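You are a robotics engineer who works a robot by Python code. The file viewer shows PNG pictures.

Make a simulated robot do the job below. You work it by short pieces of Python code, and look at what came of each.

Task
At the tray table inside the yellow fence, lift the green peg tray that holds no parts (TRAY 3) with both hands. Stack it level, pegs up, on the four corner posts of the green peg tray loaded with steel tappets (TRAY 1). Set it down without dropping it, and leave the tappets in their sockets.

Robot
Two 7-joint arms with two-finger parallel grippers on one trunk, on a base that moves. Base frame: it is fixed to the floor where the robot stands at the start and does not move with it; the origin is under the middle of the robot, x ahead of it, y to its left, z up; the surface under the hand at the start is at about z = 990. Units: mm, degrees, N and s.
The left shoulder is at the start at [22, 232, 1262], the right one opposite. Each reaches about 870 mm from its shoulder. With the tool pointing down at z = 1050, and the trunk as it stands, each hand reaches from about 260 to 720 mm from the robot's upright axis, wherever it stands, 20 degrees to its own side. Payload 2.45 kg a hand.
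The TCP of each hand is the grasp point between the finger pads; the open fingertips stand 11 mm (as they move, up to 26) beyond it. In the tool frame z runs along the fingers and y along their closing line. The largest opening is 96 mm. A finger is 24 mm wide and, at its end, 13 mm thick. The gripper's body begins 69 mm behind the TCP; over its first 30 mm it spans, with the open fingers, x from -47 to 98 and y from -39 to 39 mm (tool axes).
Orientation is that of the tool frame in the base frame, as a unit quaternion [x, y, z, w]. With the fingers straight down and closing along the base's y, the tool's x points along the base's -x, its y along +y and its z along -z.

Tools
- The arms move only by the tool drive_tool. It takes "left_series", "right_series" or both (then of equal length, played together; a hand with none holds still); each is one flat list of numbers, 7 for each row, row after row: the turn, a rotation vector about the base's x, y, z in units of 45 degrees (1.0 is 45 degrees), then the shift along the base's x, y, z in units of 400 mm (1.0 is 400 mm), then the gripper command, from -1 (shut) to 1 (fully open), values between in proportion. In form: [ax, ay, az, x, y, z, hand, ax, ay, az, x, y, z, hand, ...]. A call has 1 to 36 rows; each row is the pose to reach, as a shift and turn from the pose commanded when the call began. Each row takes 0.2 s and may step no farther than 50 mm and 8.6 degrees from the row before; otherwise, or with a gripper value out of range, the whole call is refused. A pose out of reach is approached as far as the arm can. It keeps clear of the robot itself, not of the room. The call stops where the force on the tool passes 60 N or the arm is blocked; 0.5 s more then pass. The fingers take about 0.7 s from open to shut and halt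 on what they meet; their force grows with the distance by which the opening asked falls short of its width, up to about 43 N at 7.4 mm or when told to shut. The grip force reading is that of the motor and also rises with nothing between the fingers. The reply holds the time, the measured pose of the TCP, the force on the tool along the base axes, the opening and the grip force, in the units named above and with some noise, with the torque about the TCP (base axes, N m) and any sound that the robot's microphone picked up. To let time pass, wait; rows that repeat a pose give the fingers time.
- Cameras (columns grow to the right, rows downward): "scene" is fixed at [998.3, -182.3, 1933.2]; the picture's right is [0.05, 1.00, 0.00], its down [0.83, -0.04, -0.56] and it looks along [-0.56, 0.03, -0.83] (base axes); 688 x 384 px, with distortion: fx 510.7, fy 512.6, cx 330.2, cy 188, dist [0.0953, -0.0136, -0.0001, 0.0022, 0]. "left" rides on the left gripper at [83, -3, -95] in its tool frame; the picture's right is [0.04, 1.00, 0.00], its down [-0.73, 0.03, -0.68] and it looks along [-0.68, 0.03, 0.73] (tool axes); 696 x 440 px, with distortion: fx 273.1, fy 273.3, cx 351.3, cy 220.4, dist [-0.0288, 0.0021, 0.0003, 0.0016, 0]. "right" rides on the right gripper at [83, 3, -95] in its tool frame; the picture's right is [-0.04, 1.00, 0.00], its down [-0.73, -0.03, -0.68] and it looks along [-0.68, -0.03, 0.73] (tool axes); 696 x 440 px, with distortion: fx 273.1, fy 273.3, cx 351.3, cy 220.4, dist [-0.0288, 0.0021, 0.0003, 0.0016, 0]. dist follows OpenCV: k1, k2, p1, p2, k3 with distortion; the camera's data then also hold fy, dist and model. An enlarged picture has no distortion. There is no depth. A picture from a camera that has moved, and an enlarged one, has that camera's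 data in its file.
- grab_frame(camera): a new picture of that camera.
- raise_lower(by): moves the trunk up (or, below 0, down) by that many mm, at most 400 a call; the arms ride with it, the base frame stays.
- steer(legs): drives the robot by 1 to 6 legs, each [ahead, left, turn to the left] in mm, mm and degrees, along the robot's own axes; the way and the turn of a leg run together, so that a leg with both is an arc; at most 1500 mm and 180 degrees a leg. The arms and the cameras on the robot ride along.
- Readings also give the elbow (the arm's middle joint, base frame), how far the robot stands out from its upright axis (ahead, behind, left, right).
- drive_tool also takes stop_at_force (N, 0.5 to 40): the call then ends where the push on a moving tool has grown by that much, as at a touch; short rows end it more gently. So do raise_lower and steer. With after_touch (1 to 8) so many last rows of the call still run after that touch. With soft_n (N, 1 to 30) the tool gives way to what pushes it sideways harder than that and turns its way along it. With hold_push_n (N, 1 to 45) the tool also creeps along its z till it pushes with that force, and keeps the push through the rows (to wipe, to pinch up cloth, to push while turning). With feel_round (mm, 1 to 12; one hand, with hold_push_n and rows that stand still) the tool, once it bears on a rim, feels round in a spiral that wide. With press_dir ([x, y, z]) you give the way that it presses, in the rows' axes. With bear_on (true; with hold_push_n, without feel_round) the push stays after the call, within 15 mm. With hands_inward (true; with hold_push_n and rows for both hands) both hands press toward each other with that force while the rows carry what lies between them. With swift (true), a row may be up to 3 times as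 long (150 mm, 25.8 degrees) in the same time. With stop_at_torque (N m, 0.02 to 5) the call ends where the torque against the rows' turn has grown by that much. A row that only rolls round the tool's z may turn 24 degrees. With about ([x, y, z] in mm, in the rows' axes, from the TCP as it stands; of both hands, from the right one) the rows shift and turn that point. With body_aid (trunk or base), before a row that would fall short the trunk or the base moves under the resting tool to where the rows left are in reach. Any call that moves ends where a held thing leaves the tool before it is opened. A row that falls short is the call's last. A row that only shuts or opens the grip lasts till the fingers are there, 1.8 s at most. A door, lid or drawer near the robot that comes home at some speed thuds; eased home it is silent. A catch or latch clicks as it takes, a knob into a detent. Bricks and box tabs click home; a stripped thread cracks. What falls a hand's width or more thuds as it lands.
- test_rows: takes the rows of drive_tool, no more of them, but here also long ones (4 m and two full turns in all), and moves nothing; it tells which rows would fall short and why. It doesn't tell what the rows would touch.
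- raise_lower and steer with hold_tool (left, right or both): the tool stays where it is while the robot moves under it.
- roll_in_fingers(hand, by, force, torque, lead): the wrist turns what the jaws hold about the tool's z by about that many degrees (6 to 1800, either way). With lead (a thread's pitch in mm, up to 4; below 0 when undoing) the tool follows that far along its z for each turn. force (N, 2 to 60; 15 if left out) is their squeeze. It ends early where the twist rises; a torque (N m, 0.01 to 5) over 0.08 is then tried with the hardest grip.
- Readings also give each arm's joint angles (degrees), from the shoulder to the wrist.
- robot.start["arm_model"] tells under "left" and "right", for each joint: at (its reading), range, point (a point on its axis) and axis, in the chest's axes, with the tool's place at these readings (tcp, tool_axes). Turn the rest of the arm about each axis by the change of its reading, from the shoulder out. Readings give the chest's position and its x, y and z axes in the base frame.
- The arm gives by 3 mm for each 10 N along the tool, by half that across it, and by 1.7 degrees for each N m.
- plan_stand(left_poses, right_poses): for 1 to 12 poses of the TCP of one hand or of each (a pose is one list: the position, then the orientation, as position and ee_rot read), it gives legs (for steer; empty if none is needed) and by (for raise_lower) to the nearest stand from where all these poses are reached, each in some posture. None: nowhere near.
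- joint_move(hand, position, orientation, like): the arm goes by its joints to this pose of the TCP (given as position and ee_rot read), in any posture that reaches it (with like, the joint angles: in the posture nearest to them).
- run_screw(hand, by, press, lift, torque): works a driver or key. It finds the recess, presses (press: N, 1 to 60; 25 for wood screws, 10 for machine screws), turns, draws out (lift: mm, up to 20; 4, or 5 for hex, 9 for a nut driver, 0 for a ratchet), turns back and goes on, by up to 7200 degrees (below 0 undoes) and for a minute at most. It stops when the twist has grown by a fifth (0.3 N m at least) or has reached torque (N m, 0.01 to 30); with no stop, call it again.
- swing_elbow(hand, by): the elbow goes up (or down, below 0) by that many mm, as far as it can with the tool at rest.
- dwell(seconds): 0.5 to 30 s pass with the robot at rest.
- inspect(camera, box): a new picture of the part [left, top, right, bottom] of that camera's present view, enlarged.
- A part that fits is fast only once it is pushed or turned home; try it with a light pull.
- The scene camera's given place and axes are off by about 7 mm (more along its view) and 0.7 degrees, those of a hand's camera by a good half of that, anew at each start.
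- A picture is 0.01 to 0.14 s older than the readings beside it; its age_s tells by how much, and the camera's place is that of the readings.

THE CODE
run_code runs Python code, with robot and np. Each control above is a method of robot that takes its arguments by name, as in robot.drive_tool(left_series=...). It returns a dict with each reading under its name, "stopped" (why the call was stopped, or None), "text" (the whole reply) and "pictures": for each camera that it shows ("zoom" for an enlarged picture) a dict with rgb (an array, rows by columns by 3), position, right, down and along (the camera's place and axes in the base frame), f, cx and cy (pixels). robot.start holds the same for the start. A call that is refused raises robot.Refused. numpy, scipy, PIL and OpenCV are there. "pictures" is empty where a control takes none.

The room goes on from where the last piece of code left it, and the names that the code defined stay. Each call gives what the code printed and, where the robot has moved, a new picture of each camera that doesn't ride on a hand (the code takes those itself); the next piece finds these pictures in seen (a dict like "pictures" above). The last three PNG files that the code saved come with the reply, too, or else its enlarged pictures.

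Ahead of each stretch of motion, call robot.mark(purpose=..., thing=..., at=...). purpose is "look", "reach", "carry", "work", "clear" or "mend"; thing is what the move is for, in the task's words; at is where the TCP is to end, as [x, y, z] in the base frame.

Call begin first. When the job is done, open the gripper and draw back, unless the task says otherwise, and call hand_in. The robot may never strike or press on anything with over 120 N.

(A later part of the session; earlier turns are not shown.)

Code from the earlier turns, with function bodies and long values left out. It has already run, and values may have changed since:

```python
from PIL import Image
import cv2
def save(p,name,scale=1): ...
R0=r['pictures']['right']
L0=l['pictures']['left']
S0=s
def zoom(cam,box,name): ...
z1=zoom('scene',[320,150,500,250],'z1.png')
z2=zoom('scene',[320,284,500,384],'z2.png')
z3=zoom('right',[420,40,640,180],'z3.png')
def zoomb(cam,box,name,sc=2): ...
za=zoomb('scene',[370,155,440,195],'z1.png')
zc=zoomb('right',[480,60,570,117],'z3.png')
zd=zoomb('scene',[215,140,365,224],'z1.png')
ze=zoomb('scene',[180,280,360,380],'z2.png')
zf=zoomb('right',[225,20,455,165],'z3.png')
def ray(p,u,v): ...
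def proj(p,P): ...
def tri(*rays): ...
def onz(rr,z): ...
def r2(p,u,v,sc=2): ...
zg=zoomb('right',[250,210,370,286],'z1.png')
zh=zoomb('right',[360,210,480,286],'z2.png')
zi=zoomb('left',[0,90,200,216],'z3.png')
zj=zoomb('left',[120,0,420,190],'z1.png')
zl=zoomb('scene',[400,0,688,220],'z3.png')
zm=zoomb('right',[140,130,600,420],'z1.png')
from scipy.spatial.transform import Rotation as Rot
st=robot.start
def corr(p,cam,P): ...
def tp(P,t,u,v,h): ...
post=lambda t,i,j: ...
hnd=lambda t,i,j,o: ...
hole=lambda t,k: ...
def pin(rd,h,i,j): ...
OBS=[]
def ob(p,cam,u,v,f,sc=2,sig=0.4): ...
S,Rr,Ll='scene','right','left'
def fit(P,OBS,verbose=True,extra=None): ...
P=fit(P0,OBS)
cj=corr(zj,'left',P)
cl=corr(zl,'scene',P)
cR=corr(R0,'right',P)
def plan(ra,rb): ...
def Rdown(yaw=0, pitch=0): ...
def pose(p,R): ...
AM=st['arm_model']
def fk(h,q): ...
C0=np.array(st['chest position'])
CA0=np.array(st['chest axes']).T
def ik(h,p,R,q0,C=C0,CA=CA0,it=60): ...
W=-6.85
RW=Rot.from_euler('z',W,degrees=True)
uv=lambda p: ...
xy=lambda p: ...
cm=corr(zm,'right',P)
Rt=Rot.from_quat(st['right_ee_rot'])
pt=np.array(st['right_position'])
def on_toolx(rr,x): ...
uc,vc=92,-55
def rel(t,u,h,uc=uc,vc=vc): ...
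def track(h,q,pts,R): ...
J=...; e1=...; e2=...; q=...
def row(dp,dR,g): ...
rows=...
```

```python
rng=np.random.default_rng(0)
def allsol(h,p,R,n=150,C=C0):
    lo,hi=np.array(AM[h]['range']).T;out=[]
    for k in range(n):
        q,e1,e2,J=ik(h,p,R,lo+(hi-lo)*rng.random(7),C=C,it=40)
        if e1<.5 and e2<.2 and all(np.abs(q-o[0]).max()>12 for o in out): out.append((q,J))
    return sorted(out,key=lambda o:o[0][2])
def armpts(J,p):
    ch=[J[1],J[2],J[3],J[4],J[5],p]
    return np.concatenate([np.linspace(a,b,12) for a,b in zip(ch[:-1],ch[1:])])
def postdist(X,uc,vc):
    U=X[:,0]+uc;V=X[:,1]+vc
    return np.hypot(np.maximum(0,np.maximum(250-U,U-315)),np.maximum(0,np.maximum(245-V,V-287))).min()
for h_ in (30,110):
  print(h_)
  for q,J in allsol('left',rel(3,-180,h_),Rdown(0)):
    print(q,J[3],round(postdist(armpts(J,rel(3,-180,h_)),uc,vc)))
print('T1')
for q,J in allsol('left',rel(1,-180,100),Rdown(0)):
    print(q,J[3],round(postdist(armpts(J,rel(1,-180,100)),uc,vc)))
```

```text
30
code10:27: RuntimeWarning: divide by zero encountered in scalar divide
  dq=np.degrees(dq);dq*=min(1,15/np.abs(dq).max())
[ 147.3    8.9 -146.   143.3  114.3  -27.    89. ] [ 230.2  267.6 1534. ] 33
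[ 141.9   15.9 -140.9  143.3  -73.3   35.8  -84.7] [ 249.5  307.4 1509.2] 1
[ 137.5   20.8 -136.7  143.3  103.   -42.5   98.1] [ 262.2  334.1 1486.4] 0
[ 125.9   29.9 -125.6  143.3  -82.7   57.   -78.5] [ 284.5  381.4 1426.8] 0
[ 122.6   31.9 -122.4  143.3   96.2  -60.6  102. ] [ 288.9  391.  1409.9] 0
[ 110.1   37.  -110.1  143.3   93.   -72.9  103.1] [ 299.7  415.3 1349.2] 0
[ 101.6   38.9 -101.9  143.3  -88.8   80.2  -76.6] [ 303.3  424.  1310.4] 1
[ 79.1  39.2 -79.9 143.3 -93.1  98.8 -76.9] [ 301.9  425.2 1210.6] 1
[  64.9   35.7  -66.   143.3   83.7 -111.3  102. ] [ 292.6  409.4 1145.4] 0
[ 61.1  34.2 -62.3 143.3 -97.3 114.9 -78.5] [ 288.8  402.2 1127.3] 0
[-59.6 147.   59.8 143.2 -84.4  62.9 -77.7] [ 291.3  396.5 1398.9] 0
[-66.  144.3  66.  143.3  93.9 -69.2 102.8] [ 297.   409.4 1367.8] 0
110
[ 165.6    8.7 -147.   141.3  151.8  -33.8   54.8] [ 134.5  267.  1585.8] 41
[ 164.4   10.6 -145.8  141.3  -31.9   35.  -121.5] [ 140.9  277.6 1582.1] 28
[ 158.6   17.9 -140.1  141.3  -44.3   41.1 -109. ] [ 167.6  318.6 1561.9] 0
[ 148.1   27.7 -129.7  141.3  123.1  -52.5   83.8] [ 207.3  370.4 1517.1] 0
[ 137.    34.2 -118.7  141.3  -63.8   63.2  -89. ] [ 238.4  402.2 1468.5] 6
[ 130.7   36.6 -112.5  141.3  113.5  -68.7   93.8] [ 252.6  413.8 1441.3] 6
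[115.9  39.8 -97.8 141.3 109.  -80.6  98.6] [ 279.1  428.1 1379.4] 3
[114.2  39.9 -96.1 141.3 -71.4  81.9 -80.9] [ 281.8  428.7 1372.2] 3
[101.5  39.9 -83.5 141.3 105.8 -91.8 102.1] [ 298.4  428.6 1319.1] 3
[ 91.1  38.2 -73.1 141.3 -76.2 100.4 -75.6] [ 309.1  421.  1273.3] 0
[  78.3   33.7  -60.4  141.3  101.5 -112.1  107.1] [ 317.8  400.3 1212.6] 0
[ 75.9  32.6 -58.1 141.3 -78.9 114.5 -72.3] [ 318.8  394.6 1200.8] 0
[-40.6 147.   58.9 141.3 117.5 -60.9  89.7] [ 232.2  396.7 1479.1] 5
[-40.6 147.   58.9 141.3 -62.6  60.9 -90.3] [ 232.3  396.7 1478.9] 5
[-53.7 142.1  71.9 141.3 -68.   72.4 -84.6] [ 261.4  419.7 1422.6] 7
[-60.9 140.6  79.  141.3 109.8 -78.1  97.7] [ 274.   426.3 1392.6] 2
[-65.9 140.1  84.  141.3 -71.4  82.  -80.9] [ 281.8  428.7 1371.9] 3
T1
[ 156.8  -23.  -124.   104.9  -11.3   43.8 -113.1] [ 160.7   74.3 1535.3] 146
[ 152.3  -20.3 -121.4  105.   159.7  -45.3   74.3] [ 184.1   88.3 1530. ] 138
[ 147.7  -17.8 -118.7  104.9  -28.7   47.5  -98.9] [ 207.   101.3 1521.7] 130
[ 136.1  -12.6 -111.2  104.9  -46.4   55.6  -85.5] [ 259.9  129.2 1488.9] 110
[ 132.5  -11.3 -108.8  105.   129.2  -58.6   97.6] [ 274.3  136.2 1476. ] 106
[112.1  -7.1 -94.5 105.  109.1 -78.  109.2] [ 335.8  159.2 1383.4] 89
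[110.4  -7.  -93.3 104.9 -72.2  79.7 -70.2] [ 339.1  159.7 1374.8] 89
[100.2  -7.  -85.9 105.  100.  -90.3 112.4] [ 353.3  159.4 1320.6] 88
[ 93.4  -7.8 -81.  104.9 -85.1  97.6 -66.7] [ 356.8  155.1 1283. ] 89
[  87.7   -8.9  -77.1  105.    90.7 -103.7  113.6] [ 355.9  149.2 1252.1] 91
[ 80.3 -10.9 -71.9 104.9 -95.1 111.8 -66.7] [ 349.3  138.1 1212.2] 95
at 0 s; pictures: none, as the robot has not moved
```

```python
import warnings;warnings.filterwarnings('ignore')
ce=corr(ze,S,P);ch=corr(zh,Rr,P);cg=corr(zg,Rr,P);c2=corr(z2,S,P)
print('nest surface dot',tri(r2(ce,900,567),r2(cg,1247,442)),tri(ray(c2,478,309),r2(ch,1230,509)))
print('tray corner',uv(onz(r2(ce,1126,473),P['zp']))-uv(tp(P,1,0,0,0)),uv(onz(r2(ce,111,407),P['zp']))-uv(tp(P,1,0,0,0)))
def Rside(lean): # closing along u, camera toward +v; lean>0 points the fingers toward +v
    return Rot.from_euler('x',lean,degrees=True)*Rdown(-90)
print(Rside(30).as_matrix())
def handpts(p,R):
    L=[[x,y,z] for x in(-47,0,45) for y in(-39,39) for z in(-69,-110,-150)]+[[x,y,z] for x in (75,105) for y in(-25,25) for z in(-80,-105,-135)]
    return p+R.apply(L)
for uc,vc,dz,ln,lf in [(85,-215,0,30,0),(85,-215,90,30,0),(85,-225,90,32,-8)]:
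    print(uc,vc,dz,ln,lf);C=C0+[0,0,dz]
    for j3 in (-95,-130):
      ql=[100,15,j3,55,-j3,-80,-65];qr=[90,-15,-90,95,-90,60,0]
      for t,h in [(3,28),(3,108),(1,108),(1,80)]:
        pl=rel(t,179,h,uc,vc);pr=rel(t,-179,h,uc,vc)+[0,-6,0]
        ql,e1,e2,Jl=ik('left',pl,Rside(lf),ql,C=C);qr,e3,e4,Jr=ik('right',pr,Rside(ln),qr,C=C)
        A=armpts(Jl,pl);B=armpts(Jr,pr);H=handpts(pr,Rside(ln))
        print('  ',t,h,ql,round(e1),Jl[3],'post',round(postdist(A,uc,vc)),'| R',qr,round(e3),'arm-arm',round(np.linalg.norm(A[:,None]-B,axis=2).min()),'arm-hand',round(np.linalg.norm(A[:,None]-H,axis=2).min()))
    rows=[]
    for t,h in [(3,110),(3,28),(3,108),(1,108),(1,80)]: rows+=row(rel(t,-179,h-dz,uc,vc)+[0,-6,0]-pt,Rside(ln)*Rt.inv(),-.5)
    print(robot.test_rows(right_series=[float(x) for x in rows])['text'])
    print(robot.plan_stand(left_poses=[pose(rel(t,179,h-dz,uc,vc),Rside(lf)) for t,h in [(3,28),(3,108),(1,108),(1,80)]])['text'])
```

```text
nest surface dot (array([ 715.9, -219.2, 1004.9]), [0.0, 0.0]) (array([ 747.4,   38.8, 1005.1]), [0.2, 0.2])
tray corner [184.  119.3   0. ] [ 184.7 -119.4    0. ]
[[-0.   1.   0. ]
 [ 0.9  0.   0.5]
 [ 0.5  0.  -0.9]]
85 -215 0 30 0
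   3 28 [ 94.4  31.5 -99.5  58.2  96.7 -85.3 -63.9] 0 [ 329.5  385.2 1277.5] post 109 | R [  91.   -10.5  -96.   100.6 -103.2   56.3   25.5] 0 arm-arm 177 arm-hand 75
   3 108 [101.1  30.6 -97.9  56.2  98.9 -92.9 -64.8] 0 [ 327.7  380.6 1314.6] post 112 | R [ 97.7 -10.  -87.6 100.4 -94.4  62.   23.4] 0 arm-arm 148 arm-hand 43
   1 108 [ 99.5  -2.5 -96.5  35.8 100.8 -93.2 -51.9] 0 [ 359.5  186.5 1311.8] post 237 | R [ 96.7  35.7 -85.8 139.4 -88.7  62.3  15.9] 0 arm-arm 252 arm-hand 147
   1 80 [ 97.3  -1.7 -97.2  37.8  99.9 -90.7 -50.9] 0 [ 361.8  191.5 1298.1] post 235 | R [ 93.7  35.7 -89.1 140.  -94.4  60.9  16.5] 0 arm-arm 264 arm-hand 158
   3 28 [ 108.3   25.5 -132.2   58.2  123.2  -71.5  -69. ] 0 [ 332.   359.1 1339.9] post 130 | R [  91.   -10.5  -96.   100.6 -103.2   56.3   25.5] 0 arm-arm 181 arm-hand 103
   3 108 [ 114.8   25.1 -130.8   56.2  125.2  -79.6  -70.2] 0 [ 322.   356.5 1375.4] post 130 | R [ 97.7 -10.  -87.6 100.4 -94.4  62.   23.4] 0 arm-arm 156 arm-hand 55
   1 108 [ 108.    -5.7 -125.5   35.8  130.3  -84.4  -56.1] 0 [ 350.3  172.6 1346.8] post 243 | R [ 96.7  35.7 -85.8 139.4 -88.7  62.3  15.9] 0 arm-arm 256 arm-hand 150
   1 80 [ 106.2   -5.2 -126.3   37.8  129.6  -81.3  -55.2] 0 [ 353.5  176.  1335.9] post 242 | R [ 93.7  35.7 -89.1 140.  -94.4  60.9  16.5] 0 arm-arm 268 arm-hand 161
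every row is in reach
legs: [[0.0, 0.0, -30.0]]
by: 0.0
85 -215 90 30 0
   3 28 [  86.5   29.7 -101.2   54.8   94.7  -77.1  -65.1] 0 [ 333.2  375.8 1323.6] post 118 | R [  83.   -11.5 -105.    96.9 -112.4   50.    26.4] 0 arm-arm 202 arm-hand 124
   3 108 [ 93.6  31.4 -99.8  58.1  96.6 -84.4 -63.9] 0 [ 329.9  384.9 1363.1] post 110 | R [  90.4  -10.6  -97.2  100.4 -104.1   55.4   25.7] 0 arm-arm 180 arm-hand 80
   1 108 [ 91.9  -1.3 -98.6  38.8  97.6 -85.6 -50.3] 0 [ 364.   193.7 1355.5] post 234 | R [  94.2   34.5 -103.3  139.5 -106.3   51.7   19.2] 0 arm-arm 283 arm-hand 176
   1 80 [ 89.5  -1.8 -99.4  37.8  96.8 -83.4 -50.7] 0 [ 363.5  191.1 1340.5] post 235 | R [  90.8   34.1 -106.1  138.4 -111.9   50.7   19.7] 0 arm-arm 289 arm-hand 182
   3 28 [  99.1   23.9 -133.1   54.8  121.9  -64.1  -69.7] 0 [ 343.9  350.2 1379.5] post 141 | R [  83.   -11.5 -105.    96.9 -112.4   50.    26.4] 0 arm-arm 210 arm-hand 157
   3 108 [ 107.4   25.4 -132.4   58.1  123.1  -70.6  -68.9] 0 [ 333.4  358.7 1424.9] post 131 | R [  90.4  -10.6  -97.2  100.4 -104.1   55.4   25.7] 0 arm-arm 184 arm-hand 109
   1 108 [ 100.9   -5.1 -127.5   38.8  127.3  -75.9  -54.4] 0 [ 359.   176.8 1394.8] post 241 | R [  94.2   34.5 -103.3  139.5 -106.3   51.7   19.2] 0 arm-arm 287 arm-hand 180
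   1 80 [  98.2   -5.6 -128.2   37.8  126.6  -73.8  -54.6] 0 [ 360.3  174.3 1378.3] post 242 | R [  90.8   34.1 -106.1  138.4 -111.9   50.7   19.7] 0 arm-arm 292 arm-hand 185
every row is in reach
legs: [[0.0, 0.0, -30.0]]
by: 0.0
85 -225 90 32 -8
   3 28 [ 84.4  32.6 -97.2  52.8  99.9 -75.8 -71.4] 0 [ 324.7  391.2 1315.5] post 112 | R [  82.   -12.1 -104.9   95.8 -113.9   48.4   26.6] 0 arm-arm 207 arm-hand 121
   3 108 [ 91.6  34.4 -96.1  56.4 101.3 -82.9 -69. ] 0 [ 321.7  400.7 1354.3] post 104 | R [  89.5  -11.2  -97.2   99.5 -105.7   53.8   26. ] 0 arm-arm 184 arm-hand 81
   1 108 [ 91.2   5.7 -96.   46.3 100.7 -80.9 -50.3] 0 [ 366.1  235.6 1352.5] post 229 | R [  93.5   33.7 -103.3  139.  -108.1   50.    20.3] 0 arm-arm 304 arm-hand 199
   1 80 [ 88.8   5.3 -96.8  45.5  99.9 -78.7 -50.9] 0 [ 365.8  233.3 1337.8] post 230 | R [  90.    33.3 -106.   137.9 -113.7   49.    20.8] 0 arm-arm 312 arm-hand 206
   3 28 [  97.    28.  -128.7   52.8  126.5  -64.1  -76.7] 0 [ 335.9  371.8 1368.1] post 131 | R [  82.   -12.1 -104.9   95.8 -113.9   48.4   26.6] 0 arm-arm 216 arm-hand 151
   3 108 [ 105.4   29.6 -128.4   56.3  127.1  -70.5  -74.7] 0 [ 326.2  380.6 1412.9] post 121 | R [  89.5  -11.2  -97.2   99.5 -105.7   53.8   26. ] 0 arm-arm 191 arm-hand 105
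   1 108 [ 101.8    1.7 -124.9   46.3  129.8  -69.9  -55.7] 0 [ 362.1  217.  1402.1] post 238 | R [  93.5   33.7 -103.3  139.  -108.1   50.    20.3] 0 arm-arm 312 arm-hand 208
   1 80 [  99.2    1.3 -125.5   45.5  129.1  -67.7  -56.1] 0 [ 364.   214.6 1386. ] post 239 | R [  90.    33.3 -106.   137.9 -113.7   49.    20.8] 0 arm-arm 319 arm-hand 214
every row is in reach
legs: [[0.0, 0.0, -30.0]]
by: 0.0
at 0 s; pictures: scene
```

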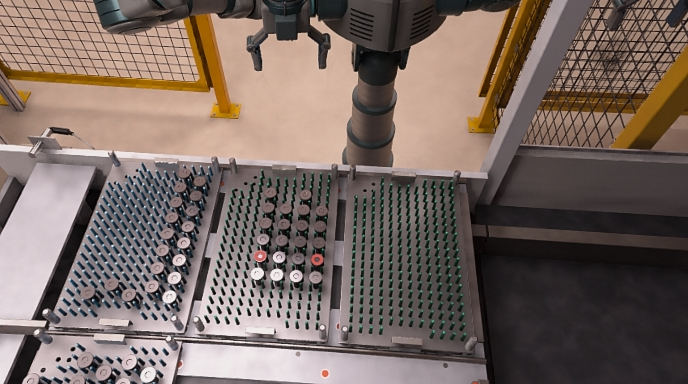

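```python
uc,vc,dz,ln,lf=85,-235,115,30,-8
Mir=np.diag([1,-1,1.])
def mirR(R): return Rot.from_matrix(Mir@R.as_matrix()@Mir)
for du_ in (0,10,20,30):
    rows=[]
    for t,h in [(3,110),(3,30),(3,112),(1,112),(1,80)]: rows+=row(Mir@rel(t,179+du_,h-dz,uc,vc)-pt,mirR(Rside(lf))*Rot.from_euler('z',180,degrees=True)*Rt.inv(),-.5)
    print(du_,robot.test_rows(right_series=[float(x) for x in rows])['text'])
    rows=[]
    for t,h in [(3,110),(3,30),(3,112),(1,112),(1,80)]: rows+=row(Mir@rel(t,179+du_,h-dz,uc,vc)-pt,mirR(Rside(lf))*Rt.inv(),-.5)
    print(du_,'mirror',robot.test_rows(right_series=[float(x) for x in rows])['text'])
rows=[]
for t,h in [(3,110),(3,33),(3,115),(1,115),(1,83)]: rows+=row(rel(t,-179,h-dz,uc,vc)+[0,-8,0]-pt,Rside(ln)*Rt.inv(),-.5)
print('right',robot.test_rows(right_series=[float(x) for x in rows])['text'])
pl0=np.array(st['left_position']);Rl0=Rot.from_quat(st['left_ee_rot'])
sm=lambda s:s*s*(3-2*s)
def unfold(n=22):
    out=[]
    for k in range(1,n+1):
        s=sm(k/n)
        p=pl0+np.array([370*s,-125*(1-(1-s)**1.6),-170*s])
        R=Rot.from_rotvec((Rside(lf)*Rl0.inv()).as_rotvec()*s**1.3)*Rl0
        out.append((p,R,1-1.45*min(1,k/10)))
    return out
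q=st['left_joint angles'];rows=[]
for p,R,g in unfold():
    q,e1,e2,J=ik('left',p,R,q);rows+=row(p-pl0,R*Rl0.inv(),g)
    print(p,q,round(e1),J[3],round(postdist(uv(armpts(J,p)),-20,-300)),round(postdist(uv(handpts(p,R)),-20,-300)))
print(robot.test_rows(left_series=[float(x) for x in rows])['text'])
```

```text
0 every row is in reach
0 mirror right hand would fall short: row 1, 2, 3, 4, 5 (row 1: joint 7 at its end (1 is at the shoulder); short by 221.0 mm and 45.0 degrees; another posture of the arm reaches the last pose; with body_aid the robot looks for a place from which the rows are in reach)
10 every row is in reach
10 mirror right hand would fall short: row 1, 2, 3, 4, 5 (row 1: joint 7 at its end (1 is at the shoulder); short by 227.0 mm and 45.0 degrees; another posture of the arm reaches the last pose; with body_aid the robot looks for a place from which the rows are in reach)
20 every row is in reach
20 mirror right hand would fall short: row 1, 2, 3, 4, 5 (row 1: joint 7 at its end (1 is at the shoulder); short by 234.0 mm and 46.0 degrees; another posture of the arm reaches the last pose; with body_aid the robot looks for a place from which the rows are in reach)
30 every row is in reach
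30 mirror right hand would fall short: row 1, 2, 3, 4, 5 (row 1: joint 7 at its end (1 is at the shoulder); short by 239.0 mm and 46.0 degrees; another posture of the arm reaches the last pose; with body_aid the robot looks for a place from which the rows are in reach)
right every row is in reach
[ 225.6  435.8 1300.2] [ 153.7  -23.   103.   121.  -147.9  -77.4  -84. ] 0 [ 175.9  124.7 1551.1] 130 69
[ 232.   432.4 1297.2] [ 155.1  -23.   105.7  121.  -148.3  -76.3  -82.3] 0 [ 170.2  124.5 1554. ] 126 66
[ 242.2  427.  1292.6] [ 156.3  -23.   109.   121.  -148.4  -75.1  -80.7] 0 [ 165.5  123.9 1556.1] 122 61
[ 255.6  420.  1286.4] [ 157.3  -22.9  112.8  120.9 -148.1  -73.8  -79.5] 0 [ 161.9  123.7 1557.8] 117 60
[ 272.   411.8 1278.8] [ 157.3  -23.   116.1  120.5 -146.9  -72.8  -79.4] 0 [ 163.3  122.6 1556.7] 114 63
[ 291.   402.5 1270.2] [ 157.   -22.9  119.7  119.8 -145.5  -71.7  -79.9] 0 [ 166.3  122.3 1555.1] 113 72
[ 311.9  392.7 1260.5] [ 155.9  -22.8  123.   118.6 -143.6  -70.8  -81.4] 0 [ 172.8  121.8 1551.7] 115 77
[ 334.6  382.6 1250.1] [ 154.7  -22.5  126.4  116.9 -141.8  -69.8  -83.2] 0 [ 180.3  123.1 1548.1] 120 77
[ 358.5  372.4 1239.1] [ 153.3  -21.7  129.8  114.7 -140.3  -68.7  -85.5] 0 [ 188.9  126.2 1544.3] 126 77
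[ 383.2  362.6 1227.8] [ 151.7  -20.7  133.   112.  -139.1  -67.6  -88.2] 0 [ 198.9  131.1 1540. ] 131 73
[ 408.4  353.2 1216.2] [ 149.8  -19.3  136.1  108.7 -138.4  -66.6  -91.2] 0 [ 210.   137.9 1534.9] 137 65
[ 433.6  344.6 1204.6] [ 147.6  -17.7  139.   104.9 -138.1  -65.7  -94.4] 0 [ 222.3  146.  1528.8] 146 61
[ 458.3  336.9 1193.3] [ 145.2  -16.   141.5  100.7 -138.3  -65.2  -97.8] 0 [ 235.3  155.3 1521.4] 158 58
[ 482.2  330.3 1182.3] [ 142.6  -14.1  143.7   96.1 -138.8  -64.9 -101.2] 0 [ 248.6  165.2 1512.6] 172 73
[ 504.9  324.7 1171.9] [ 139.8  -12.3  145.7   91.3 -139.6  -65.  -104.6] 0 [ 261.9  175.3 1502.5] 187 88
[ 525.8  320.2 1162.2] [ 136.9  -10.7  147.    86.3 -140.3  -65.6 -108. ] 0 [ 275.   184.1 1490.7] 201 101
[ 544.8  316.9 1153.6] [ 133.6   -9.9  146.9   81.4 -139.7  -67.  -112. ] 0 [ 288.2  188.8 1476.1] 213 119
[ 561.2  314.5 1146. ] [ 130.7   -9.   147.    76.7 -139.5  -68.4 -115.3] 0 [ 299.3  194.3 1462.7] 222 139
[ 574.6  313.1 1139.8] [ 128.2   -8.1  147.    72.5 -139.4  -69.7 -117.9] 0 [ 308.2  199.7 1450.7] 229 157
[ 584.8  312.3 1135.2] [ 126.2   -7.3  147.    69.1 -139.4  -70.8 -119.9] 0 [ 314.8  204.3 1441. ] 233 171
[ 591.2  312.  1132.2] [ 125.    -6.8  147.    66.8 -139.5  -71.5 -121.1] 0 [ 318.9  207.5 1434.5] 235 180
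[ 593.4  312.  1131.2] [ 124.5   -6.6  147.    66.  -139.5  -71.8 -121.5] 0 [ 320.3  208.8 1432.2] 235 183
every row is in reach
at 0 s; pictures: scene
```

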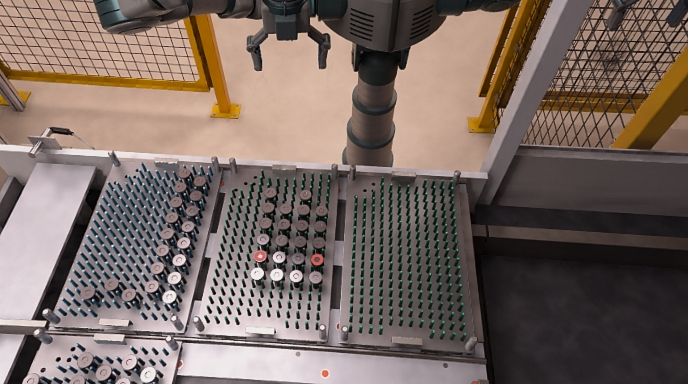

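```python
from scipy import ndimage as ndi
def tips(z):
    im=cv2.GaussianBlur(z['rgb'].astype(np.float32),(0,0),0.7)
    g=im[...,1];m=(g>105)&(g-im[...,0]>30)&(g>im[...,2]+8)
    m=ndi.binary_fill_holes(ndi.binary_closing(m,iterations=1))
    lab,n=ndi.label(m);out=[]
    for i,sl in enumerate(ndi.find_objects(lab)):
        ys,xs=np.nonzero(lab[sl]==i+1);h_,w_=sl[0].stop-sl[0].start,sl[1].stop-sl[1].start
        if len(xs)<12 or sl[0].start==0 or sl[1].start==0 or sl[0].stop==m.shape[0] or sl[1].stop==m.shape[1]:continue
        if not .7<h_/w_<1.4 or len(xs)<.6*h_*w_: continue
        out.append((xs.mean()+sl[1].start,ys.mean()+sl[0].start,len(xs)))
    return np.array(out).reshape(-1,3)
def Z(cam,box): return robot.inspect(camera=cam,box=[int(round(b)) for b in box])['pictures']['zoom']
tiles=[Z('scene',[x0,y0,x0+150,y0+84]) for x0 in (190,335) for y0 in (150,215,280)]
rt=[z3,zf,zg,zh]
P.update(du=18.,dv=18.,u0=0.,v0=0.,hk=27.6)
peg=lambda t,i,j:(lambda P:tp(P,t,P['u0']+i*P['du'],P['v0']+(j+.5)*P['dv'],P['hk']))
def pegobs(z,cam,trays=(1,3),tol=2.5,step=1):
    q=corr(z,cam,P);out=[]
    for u_,v_,a_ in tips(z)[::step]:
        X=onz(ray(q,u_,v_),P['zp']+P['hk'])
        for t in trays:
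            d=Rot.from_euler('z',-P[f'w{t}'],degrees=True).apply(X-tp(P,t,0,0,0))
            i=round(d[0]/P['du']);j=round(d[1]/P['dv']-.5)
            if abs(i)<=9 and -6<=j<=5 and np.linalg.norm(peg(t,i,j)(P)-X)<tol: out.append((z,cam,u_,v_,peg(t,i,j),0.5))
    return out
PO=[]
for z in tiles: o=pegobs(z,S,step=2);PO+=o;print(len(tips(z)),len(o))
for z in rt: o=pegobs(z,Rr,step=2);PO+=o;print(len(tips(z)),len(o))
o=pegobs(zi,Ll);PO+=o;print(len(o))
P=fit(P,OBS+PO)
ztap0=Z('scene',[190,175,390,295]);save(ztap0,'z1.png',2)
```

```text
66 33
62 31
45 23
83 42
116 58
64 32
80 40
59 30
53 27
53 27
20
a=174.57±0.23, b=109.58±0.17, hp=43.78±0.30, ho=184.90±0.25, hi=173.66±0.24, hw=25.58±0.11, hh=20.32±0.27, zp=1020.54±1.89, x1=505.53±0.41, y1=-262.15±0.31, w1=-6.81±0.06, x3=536.15±0.36, y3=-5.64±0.38, w3=-6.78±0.07, px=12.91±0.45, py=61.12±0.25, pz=-37.42±1.82, h0u=-162.31±0.27, h0v=-63.17±0.21, h1u=-144.19±0.31, h1v=-81.28±0.26, h2u=-126.26±0.26, h2v=-99.26±0.24, h3u=-144.44±0.30, h3v=-63.21±0.26, du=18.01±0.02, dv=18.01±0.02, u0=-0.04±0.09, v0=-0.62±0.08, hk=28.38±0.22, scene0=0.49±0.06, scene1=0.16±0.06, scene2=-0.25±0.05, scene3=2.21±1.09, scene4=-2.02±1.41, scene5=3.50±1.72, left0=-0.35±0.12, left1=-0.29±0.05, left2=-0.02±0.08, left3=0.30±0.22, left4=0.91±1.25, left5=-0.33±1.37, right0=-0.14±0.04, right1=-0.38±0.05, right2=0.08±0.05, right3=-3.94±0.23, right4=-1.36±1.23, right5=-0.23±1.34
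rms 0.32153537432642404 max 1.9231447333294502 36
at 0 s; pictures: z1.png
```

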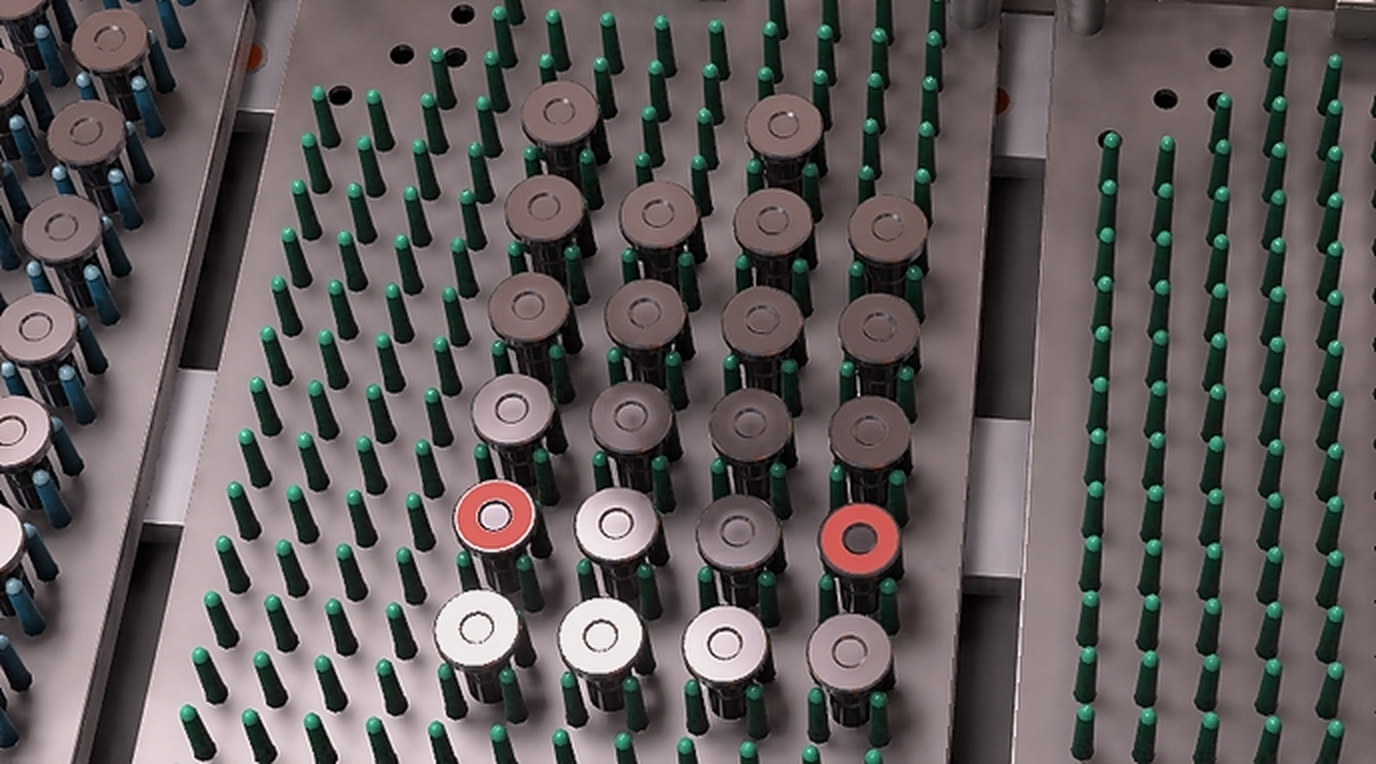

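```python
W=-6.8;RW=Rot.from_euler('z',W,degrees=True)
def show(o):
    print(o['text'])
robot.mark(purpose='reach',thing='TRAY 3 (step clear of the grey post)',at=[168,141,1301])
o=robot.steer(legs=[[-55,-295,0]]);show(o);o1=o
L1=robot.grab_frame(camera='left')['pictures']['left'];save(L1,'l1.png',2)
R1=robot.grab_frame(camera='right')['pictures']['right'];save(R1,'r1.png',1.5)
```

```text
time_s: 3.4
left_position: [169.4, 141.6, 1301.9]
left_ee_rot: [0.002, 1.0, 0.002, -0.001]
left_contact_force: [-0.4, 0.1, 0.4]
left_wrist_torque: [0.02, 0.01, 0.0]
left_gripper_width: 95.9
left_grasp_force: 0.0
left_joint angles: [158.8, -22.0, 106.7, 121.2, -151.8, -75.3, -80.3]
left_elbow: [101.0, -164.3, 1564.6]
right_position: [265.4, -505.9, 1332.0]
right_ee_rot: [0.002, 1.0, 0.002, -0.001]
right_contact_force: [-0.7, -0.4, -0.1]
right_wrist_torque: [0.02, 0.0, 0.01]
right_gripper_width: 95.9
right_grasp_force: 0.1
right_joint angles: [119.8, 49.7, -72.5, 114.9, -52.9, 115.2, -103.1]
right_elbow: [170.7, -767.3, 1391.6]
trunk travel left (down, up): [-428.0, 138.0]
robot x, y, heading: [-54.0, -294.0, -0.2]
stands out: [369.0, 292.0, 505.0, 550.0]
chest position: [-49.3, -294.6, 1258.5]
chest axes: [[0.9999, -0.0031, -0.0136], [0.0031, 1.0, 0.0016], [0.0136, -0.0017, 0.9999]]
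at 3 s; pictures: scene, l1.png, r1.png
```

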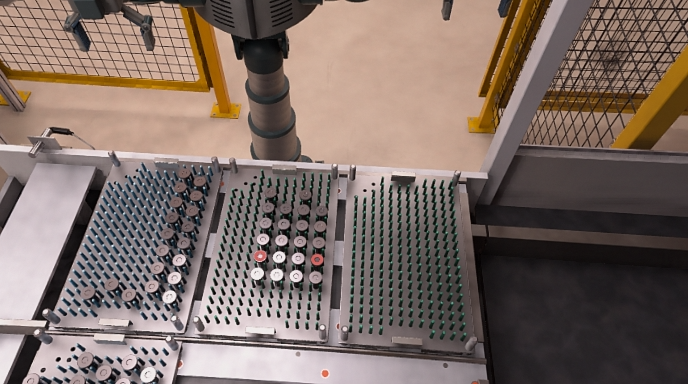

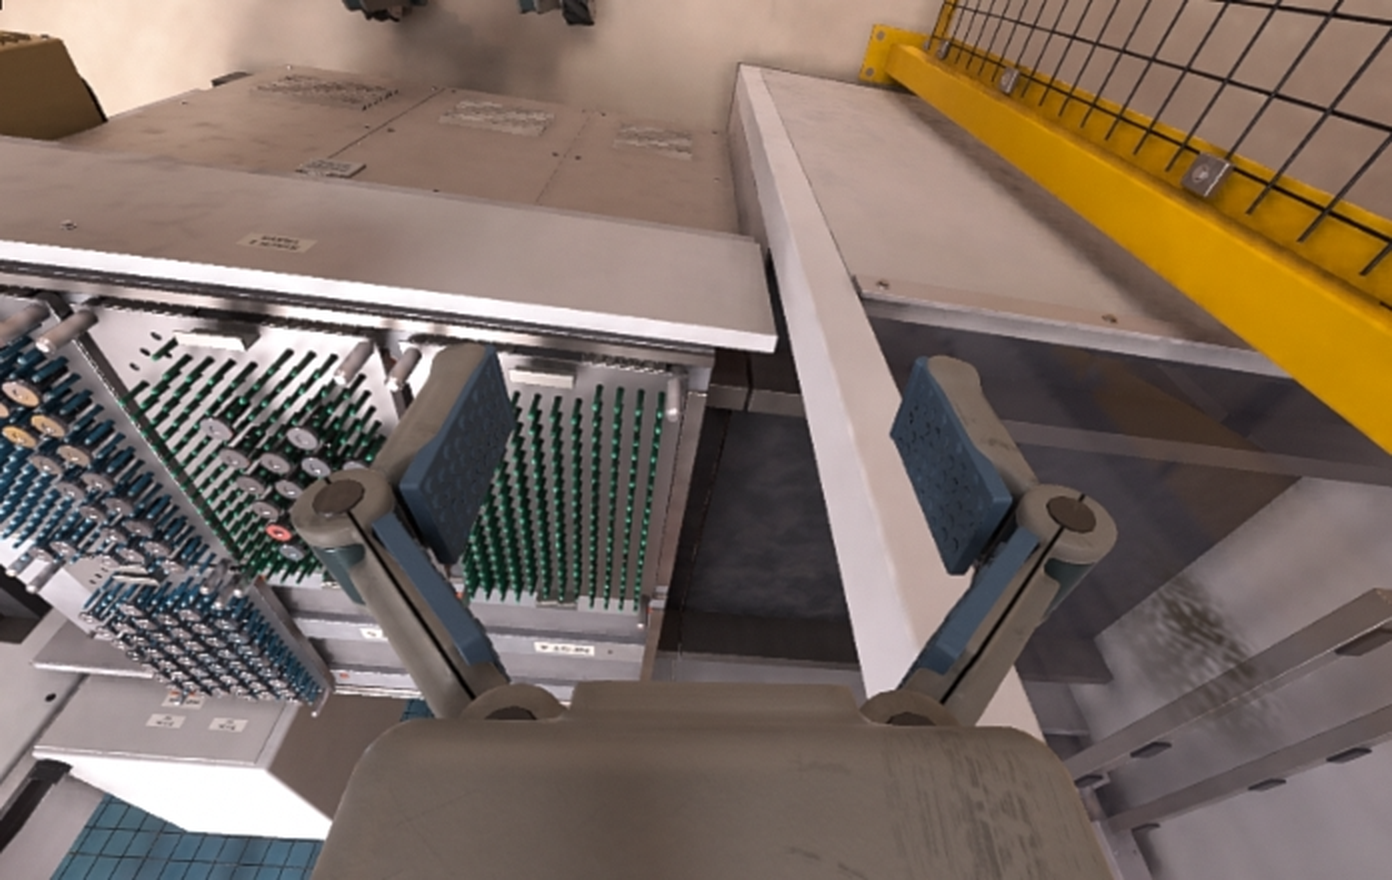

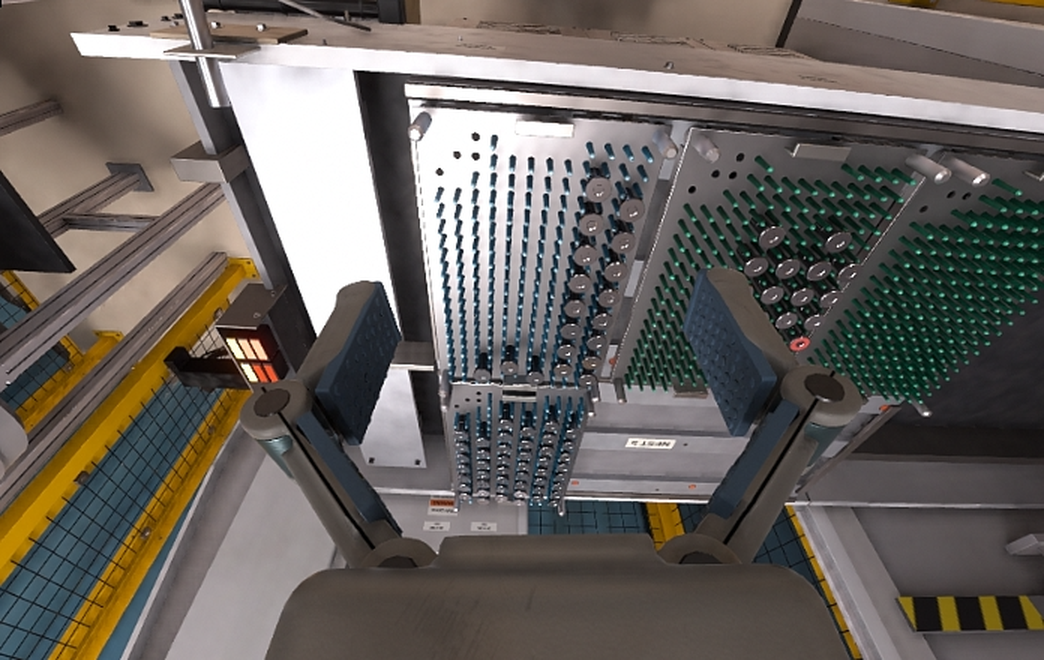

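```python
zp_=zoomb('left',[130,0,390,110],'z1.png')
zq=zoomb('scene',[425,0,525,56],'z2.png')
zr=zoomb('scene',[55,0,175,67],'z3.png')
for cam,box in [('left',[245,175,355,245]),('left',[225,235,345,311]),('left',[50,150,200,245]),('right',[440,80,620,194]),('right',[580,100,696,200]),('right',[560,190,696,285])]:
    z=Z(cam,box);o=pegobs(z,cam,step=2);PO+=o;print(len(tips(z)),len(o))
```

```text
46 0
149 1
73 33
66 33
36 18
85 35
at 3 s; pictures: z1.png, z2.png, z3.png
```

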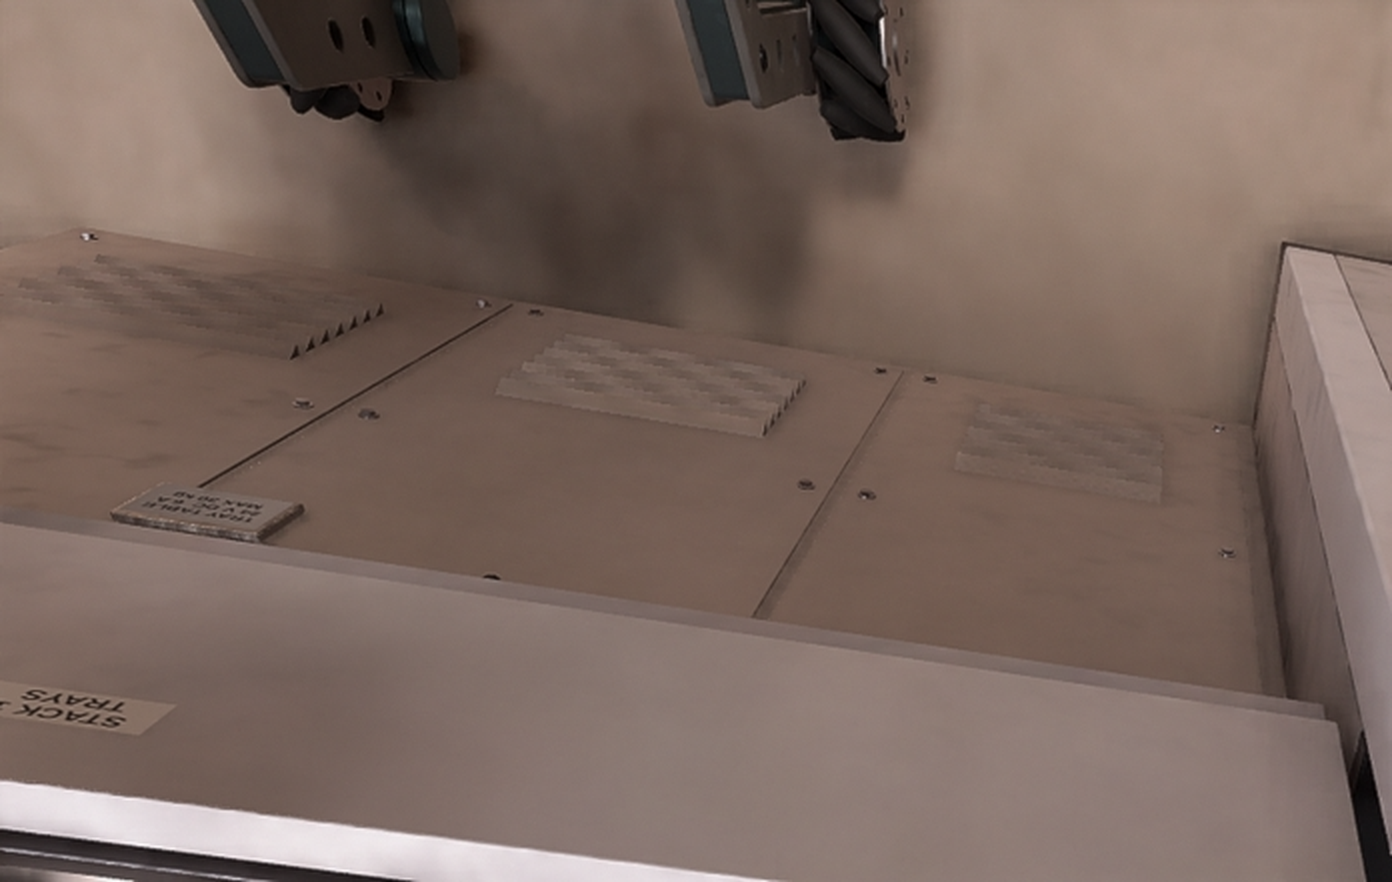

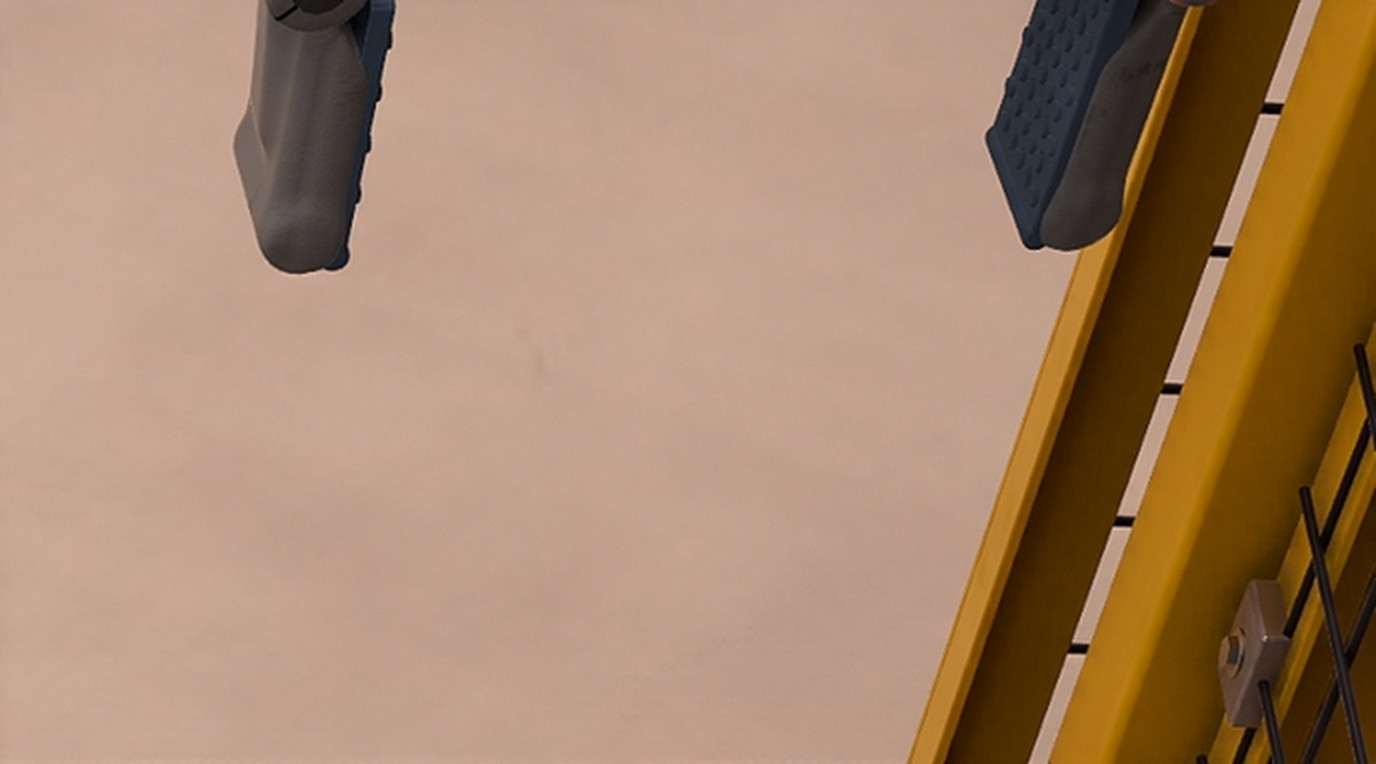

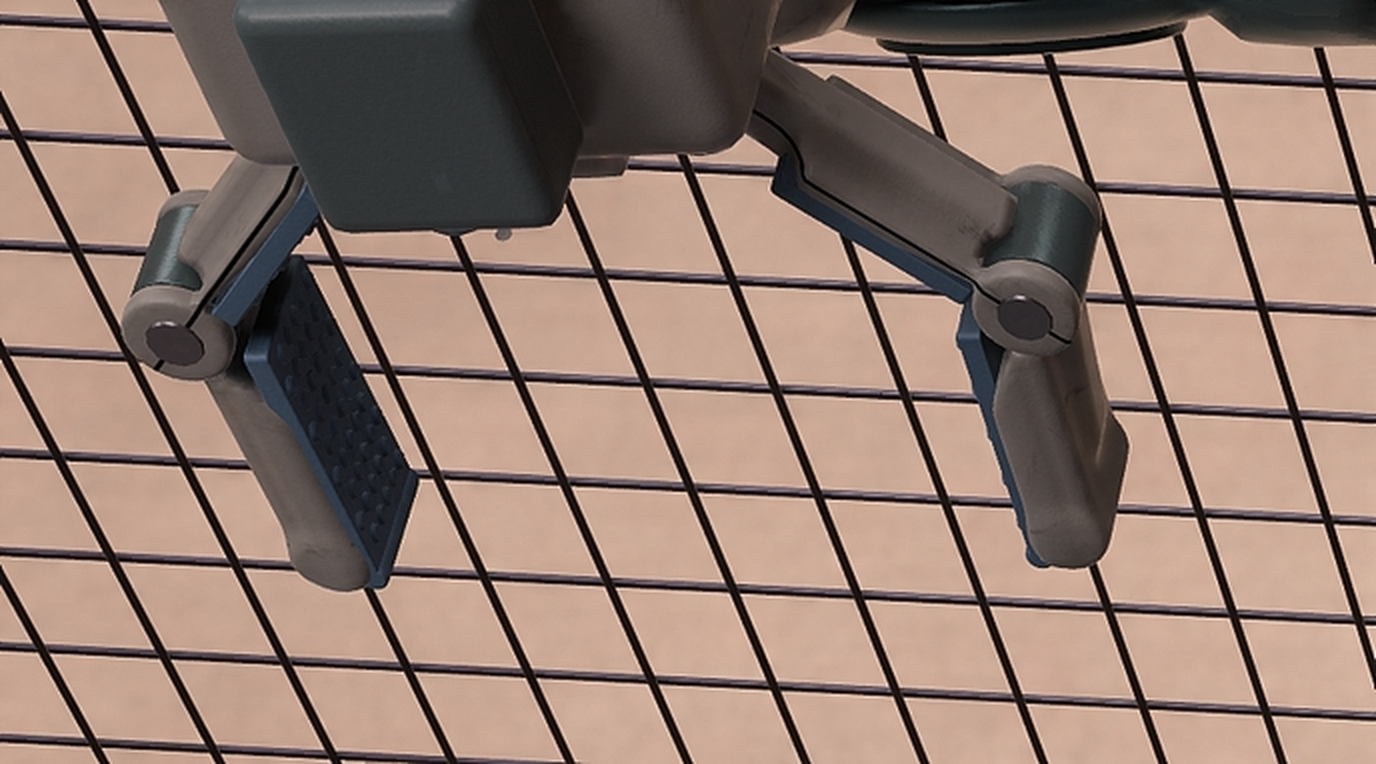

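```python
z=Z('left',[105,100,175,144]);Image.fromarray(z['rgb'][::-1,::-1]).save('z1.png')
VIEW={}
_corr0=corr
def vkey(p,cam): return cam+str(tuple(np.round(p['position'],1)))
def addview(p,cam):
    k=vkey(p,cam)
    if cam!='scene' and k not in VIEW:
        VIEW[k]=f'n{len(VIEW)}_'
        for i in range(6):P[VIEW[k]+str(i)]=0.
def corr(p,cam,P):
    q=_corr0(p,cam,P);k=vkey(p,cam)
    return _corr0(q,VIEW[k],P) if k in VIEW else q
def extra(Q): return [Q[n+str(i)]/(0.1 if i<3 else 0.4) for n in VIEW.values() for i in range(6)]
for cam,box in [('left',[245,175,355,245]),('left',[225,235,345,311])]:
    z=Z(cam,box);o=pegobs(z,cam,step=3,tol=6);PO+=o;print(len(tips(z)),len(o),np.mean([onz(ray(corr(z,cam,P),a[2],a[3]),P['zp']+P['hk'])-a[4](P) for a in o],0))
ob(zr,S,174,344,pin(o1,Rr,-1,-1));ob(zr,S,1025,319,pin(o1,Rr,-1,1))
for a in OBS+PO: addview(a[0],a[1])
print(VIEW)
import time;t0=time.time()
P=fit(P,OBS+PO[::3],extra=extra);print(time.time()-t0)
cp=corr(zp_,Ll,P);cj=corr(zj,Ll,P)
for a,b in [((482,303),(469,192)),((536,313),(515,202)),((302,403),(310,275)),((368,414),(369,284))]:
    X,e=tri(r2(cp,*a),r2(cj,*b));print('x',uv(X),e)
for a,b in [((482,303),(103,130)),((536,313),(151,138)),((880,371),(469,192)),((930,380),(515,202)),((806,484),(310,275)),((867,495),(369,284)),((903,372),(494,196)),((764,436),(301,238))]:
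    X,e=tri(r2(cp,*a),r2(cj,*b));print(uv(X),e)
print('cab foot',uv(onz(r2(cp,82,228),0)),uv(onz(r2(cp,1250,424),0)),'post foot',uv(onz(r2(cp,1285,245),0)))
print('wheels',onz(r2(cp,903,140),70)-[-54,-294,0],onz(r2(cp,380,121),70)-[-54,-294,0],onz(r2(cp,295,108),70)-[-54,-294,0])
```

```text
46 16 [-3.2  0.5  0. ]
149 50 [-4.1  0.9  0. ]
{'right(np.float64(238.7), np.float64(-206.4), np.float64(1426.5))': 'n0_', 'left(np.float64(141.1), np.float64(433.2), np.float64(1396.2))': 'n1_', 'left(np.float64(86.7), np.float64(138.0), np.float64(1396.4))': 'n2_', 'right(np.float64(183.9), np.float64(-501.6), np.float64(1426.6))': 'n3_'}
a=174.55±0.20, b=109.58±0.15, hp=43.74±0.30, ho=184.87±0.22, hi=173.64±0.21, hw=25.58±0.10, hh=20.27±0.27, zp=1020.30±1.89, x1=505.06±0.32, y1=-262.16±0.25, w1=-6.83±0.05, x3=535.81±0.33, y3=-5.69±0.32, w3=-6.81±0.05, px=12.88±0.40, py=61.25±0.19, pz=-37.20±1.83, h0u=-162.29±0.25, h0v=-63.19±0.21, h1u=-144.15±0.28, h1v=-81.32±0.26, h2u=-126.23±0.25, h2v=-99.29±0.24, h3u=-144.41±0.28, h3v=-63.25±0.26, du=18.01±0.02, dv=18.02±0.02, u0=-0.03±0.10, v0=-0.62±0.09, hk=28.34±0.23, scene0=0.50±0.07, scene1=0.17±0.05, scene2=-0.23±0.03, scene3=2.04±1.04, scene4=-2.08±1.54, scene5=3.92±1.63, left0=-0.46±0.10, left1=-0.27±0.08, left2=0.10±0.08, left3=0.11±0.39, left4=1.00±1.27, left5=-0.32±1.40, right0=-0.11±0.08, right1=-0.30±0.08, right2=0.08±0.08, right3=-4.21±0.41, right4=-1.57±1.27, right5=-0.32±1.39, n0_0=0.02±0.08, n0_1=-0.08±0.08, n0_2=0.01±0.07, n0_3=0.19±0.36, n0_4=0.08±0.36, n0_5=0.07±0.37, n1_0=0.04±0.09, n1_1=-0.04±0.07, n1_2=-0.04±0.08, n1_3=0.20±0.37, n1_4=-0.30±0.38, n1_5=-0.02±0.35, n2_0=-0.09±0.09, n2_1=0.01±0.07, n2_2=0.05±0.08, n2_3=-0.20±0.37, n2_4=0.34±0.39, n2_5=0.02±0.35, n3_0=-0.03±0.08, n3_1=0.05±0.08, n3_2=-0.00±0.07, n3_3=-0.31±0.38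, n3_4=-0.13±0.37, n3_5=-0.08±0.37
rms 0.43213917164752924 max 2.816500288545491 222
3.013664484024048
x [ 595.6 -606.  -892.9] [139.7, 139.7]
x [  753.1  -785.1 -1580.5] [140.3, 140.3]
x [ 1058.1 -1409.7 -1906.2] [132.2, 132.2]
x [ 762.7 -802.6 -910.4] [135.9, 135.9]
[ 365.9 -351.6  132.3] [0.8, 0.8]
[ 364.8 -310.   137.8] [1.2, 1.2]
[365.4 -52.1 131.6] [2.0, 2.0]
[366.3 -13.2 131.7] [1.4, 1.4]
[364.9 -50.2 435.4] [0.4, 0.4]
[366.2 -13.  431.4] [1.1, 1.1]
[367.6 -36.5 116.4] [1.3, 1.3]
[365.3 -94.3 350. ] [0.5, 0.5]
cab foot [ 392.4 -716.4    0. ] [390.8 250.9   0. ] post foot [257.3 256.1   0. ]
wheels [273.8 222.5  70. ] [ 274.7 -164.6   70. ] [ 269.  -224.7   70. ]
at 3 s; pictures: z1.png
```

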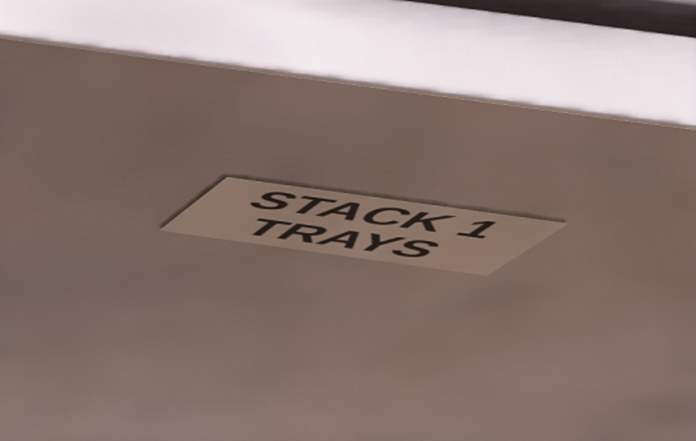

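```python
uc,vc,dz,ln,lf=73,-248,105,30,-6
pl0=np.array(o1['left_position']);Rl0=Rot.from_quat(o1['left_ee_rot'])
G=lambda w:w/48-1
n=18;rows=[];q=o1['left_joint angles'];C=np.array(o1['chest position'])
for k in range(1,n+1):
    s_=sm(k/n)
    p=pl0+np.array([400*s_,-128*(1-(1-s_)**1.6),-125*s_])
    R=Rot.from_rotvec((Rside(lf)*Rl0.inv()).as_rotvec()*s_**1.3)*Rl0
    rows+=row(p-pl0,R*Rl0.inv(),1+(G(25)-1)*min(1,k/8))
    q,e1,e2,J=ik('left',p,R,q,C=C)
    dmin=min(postdist(uv(armpts(J,p)),0,0)-50,postdist(uv(handpts(p,R)),0,0));assert dmin>40,(k,dmin)
rows=[float(x) for x in rows]
tx=robot.test_rows(left_series=rows)['text'];print(tx,p,q)
if tx.startswith('every'):
    robot.mark(purpose='reach',thing='TRAY 3, far handle',at=[float(x) for x in p])
    o=robot.drive_tool(left_series=rows);show(o);o2=o
```

```text
every row is in reach [ 569.4   13.6 1176.9] [ 122.7   -4.4  147.    51.  -144.   -80.7 -113.4]
time_s: 8.2
left_position: [567.2, 14.5, 1177.3]
left_ee_rot: [0.705, 0.707, -0.037, 0.038]
left_contact_force: [0.5, 0.0, -0.5]
left_wrist_torque: [-0.01, -0.04, -0.01]
left_gripper_width: 24.9
left_grasp_force: 0.0
left_joint angles: [118.0, -11.3, 127.3, 53.9, -124.8, -86.7, -121.3]
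left_elbow: [279.3, -104.6, 1405.7]
right_position: [265.1, -504.1, 1332.5]
right_ee_rot: [0.002, 1.0, 0.001, -0.001]
right_contact_force: [0.4, 0.2, 0.2]
right_wrist_torque: [0.04, -0.01, -0.02]
right_gripper_width: 95.9
right_grasp_force: 0.0
right_joint angles: [120.0, 49.8, -72.4, 115.3, -52.6, 115.1, -102.9]
right_elbow: [173.8, -768.8, 1390.8]
left joints allow a turn about the tool's z of: [50.0, -290.0]
trunk travel left (down, up): [-428.0, 138.0]
robot x, y, heading: [-54.0, -294.0, -0.2]
stands out: [674.0, 292.0, 429.0, 550.0]
chest position: [-49.0, -294.7, 1261.7]
chest axes: [[0.9999, -0.0031, -0.0149], [0.0031, 1.0, 0.0008], [0.0149, -0.0009, 0.9999]]
at 8 s; pictures: scene
```

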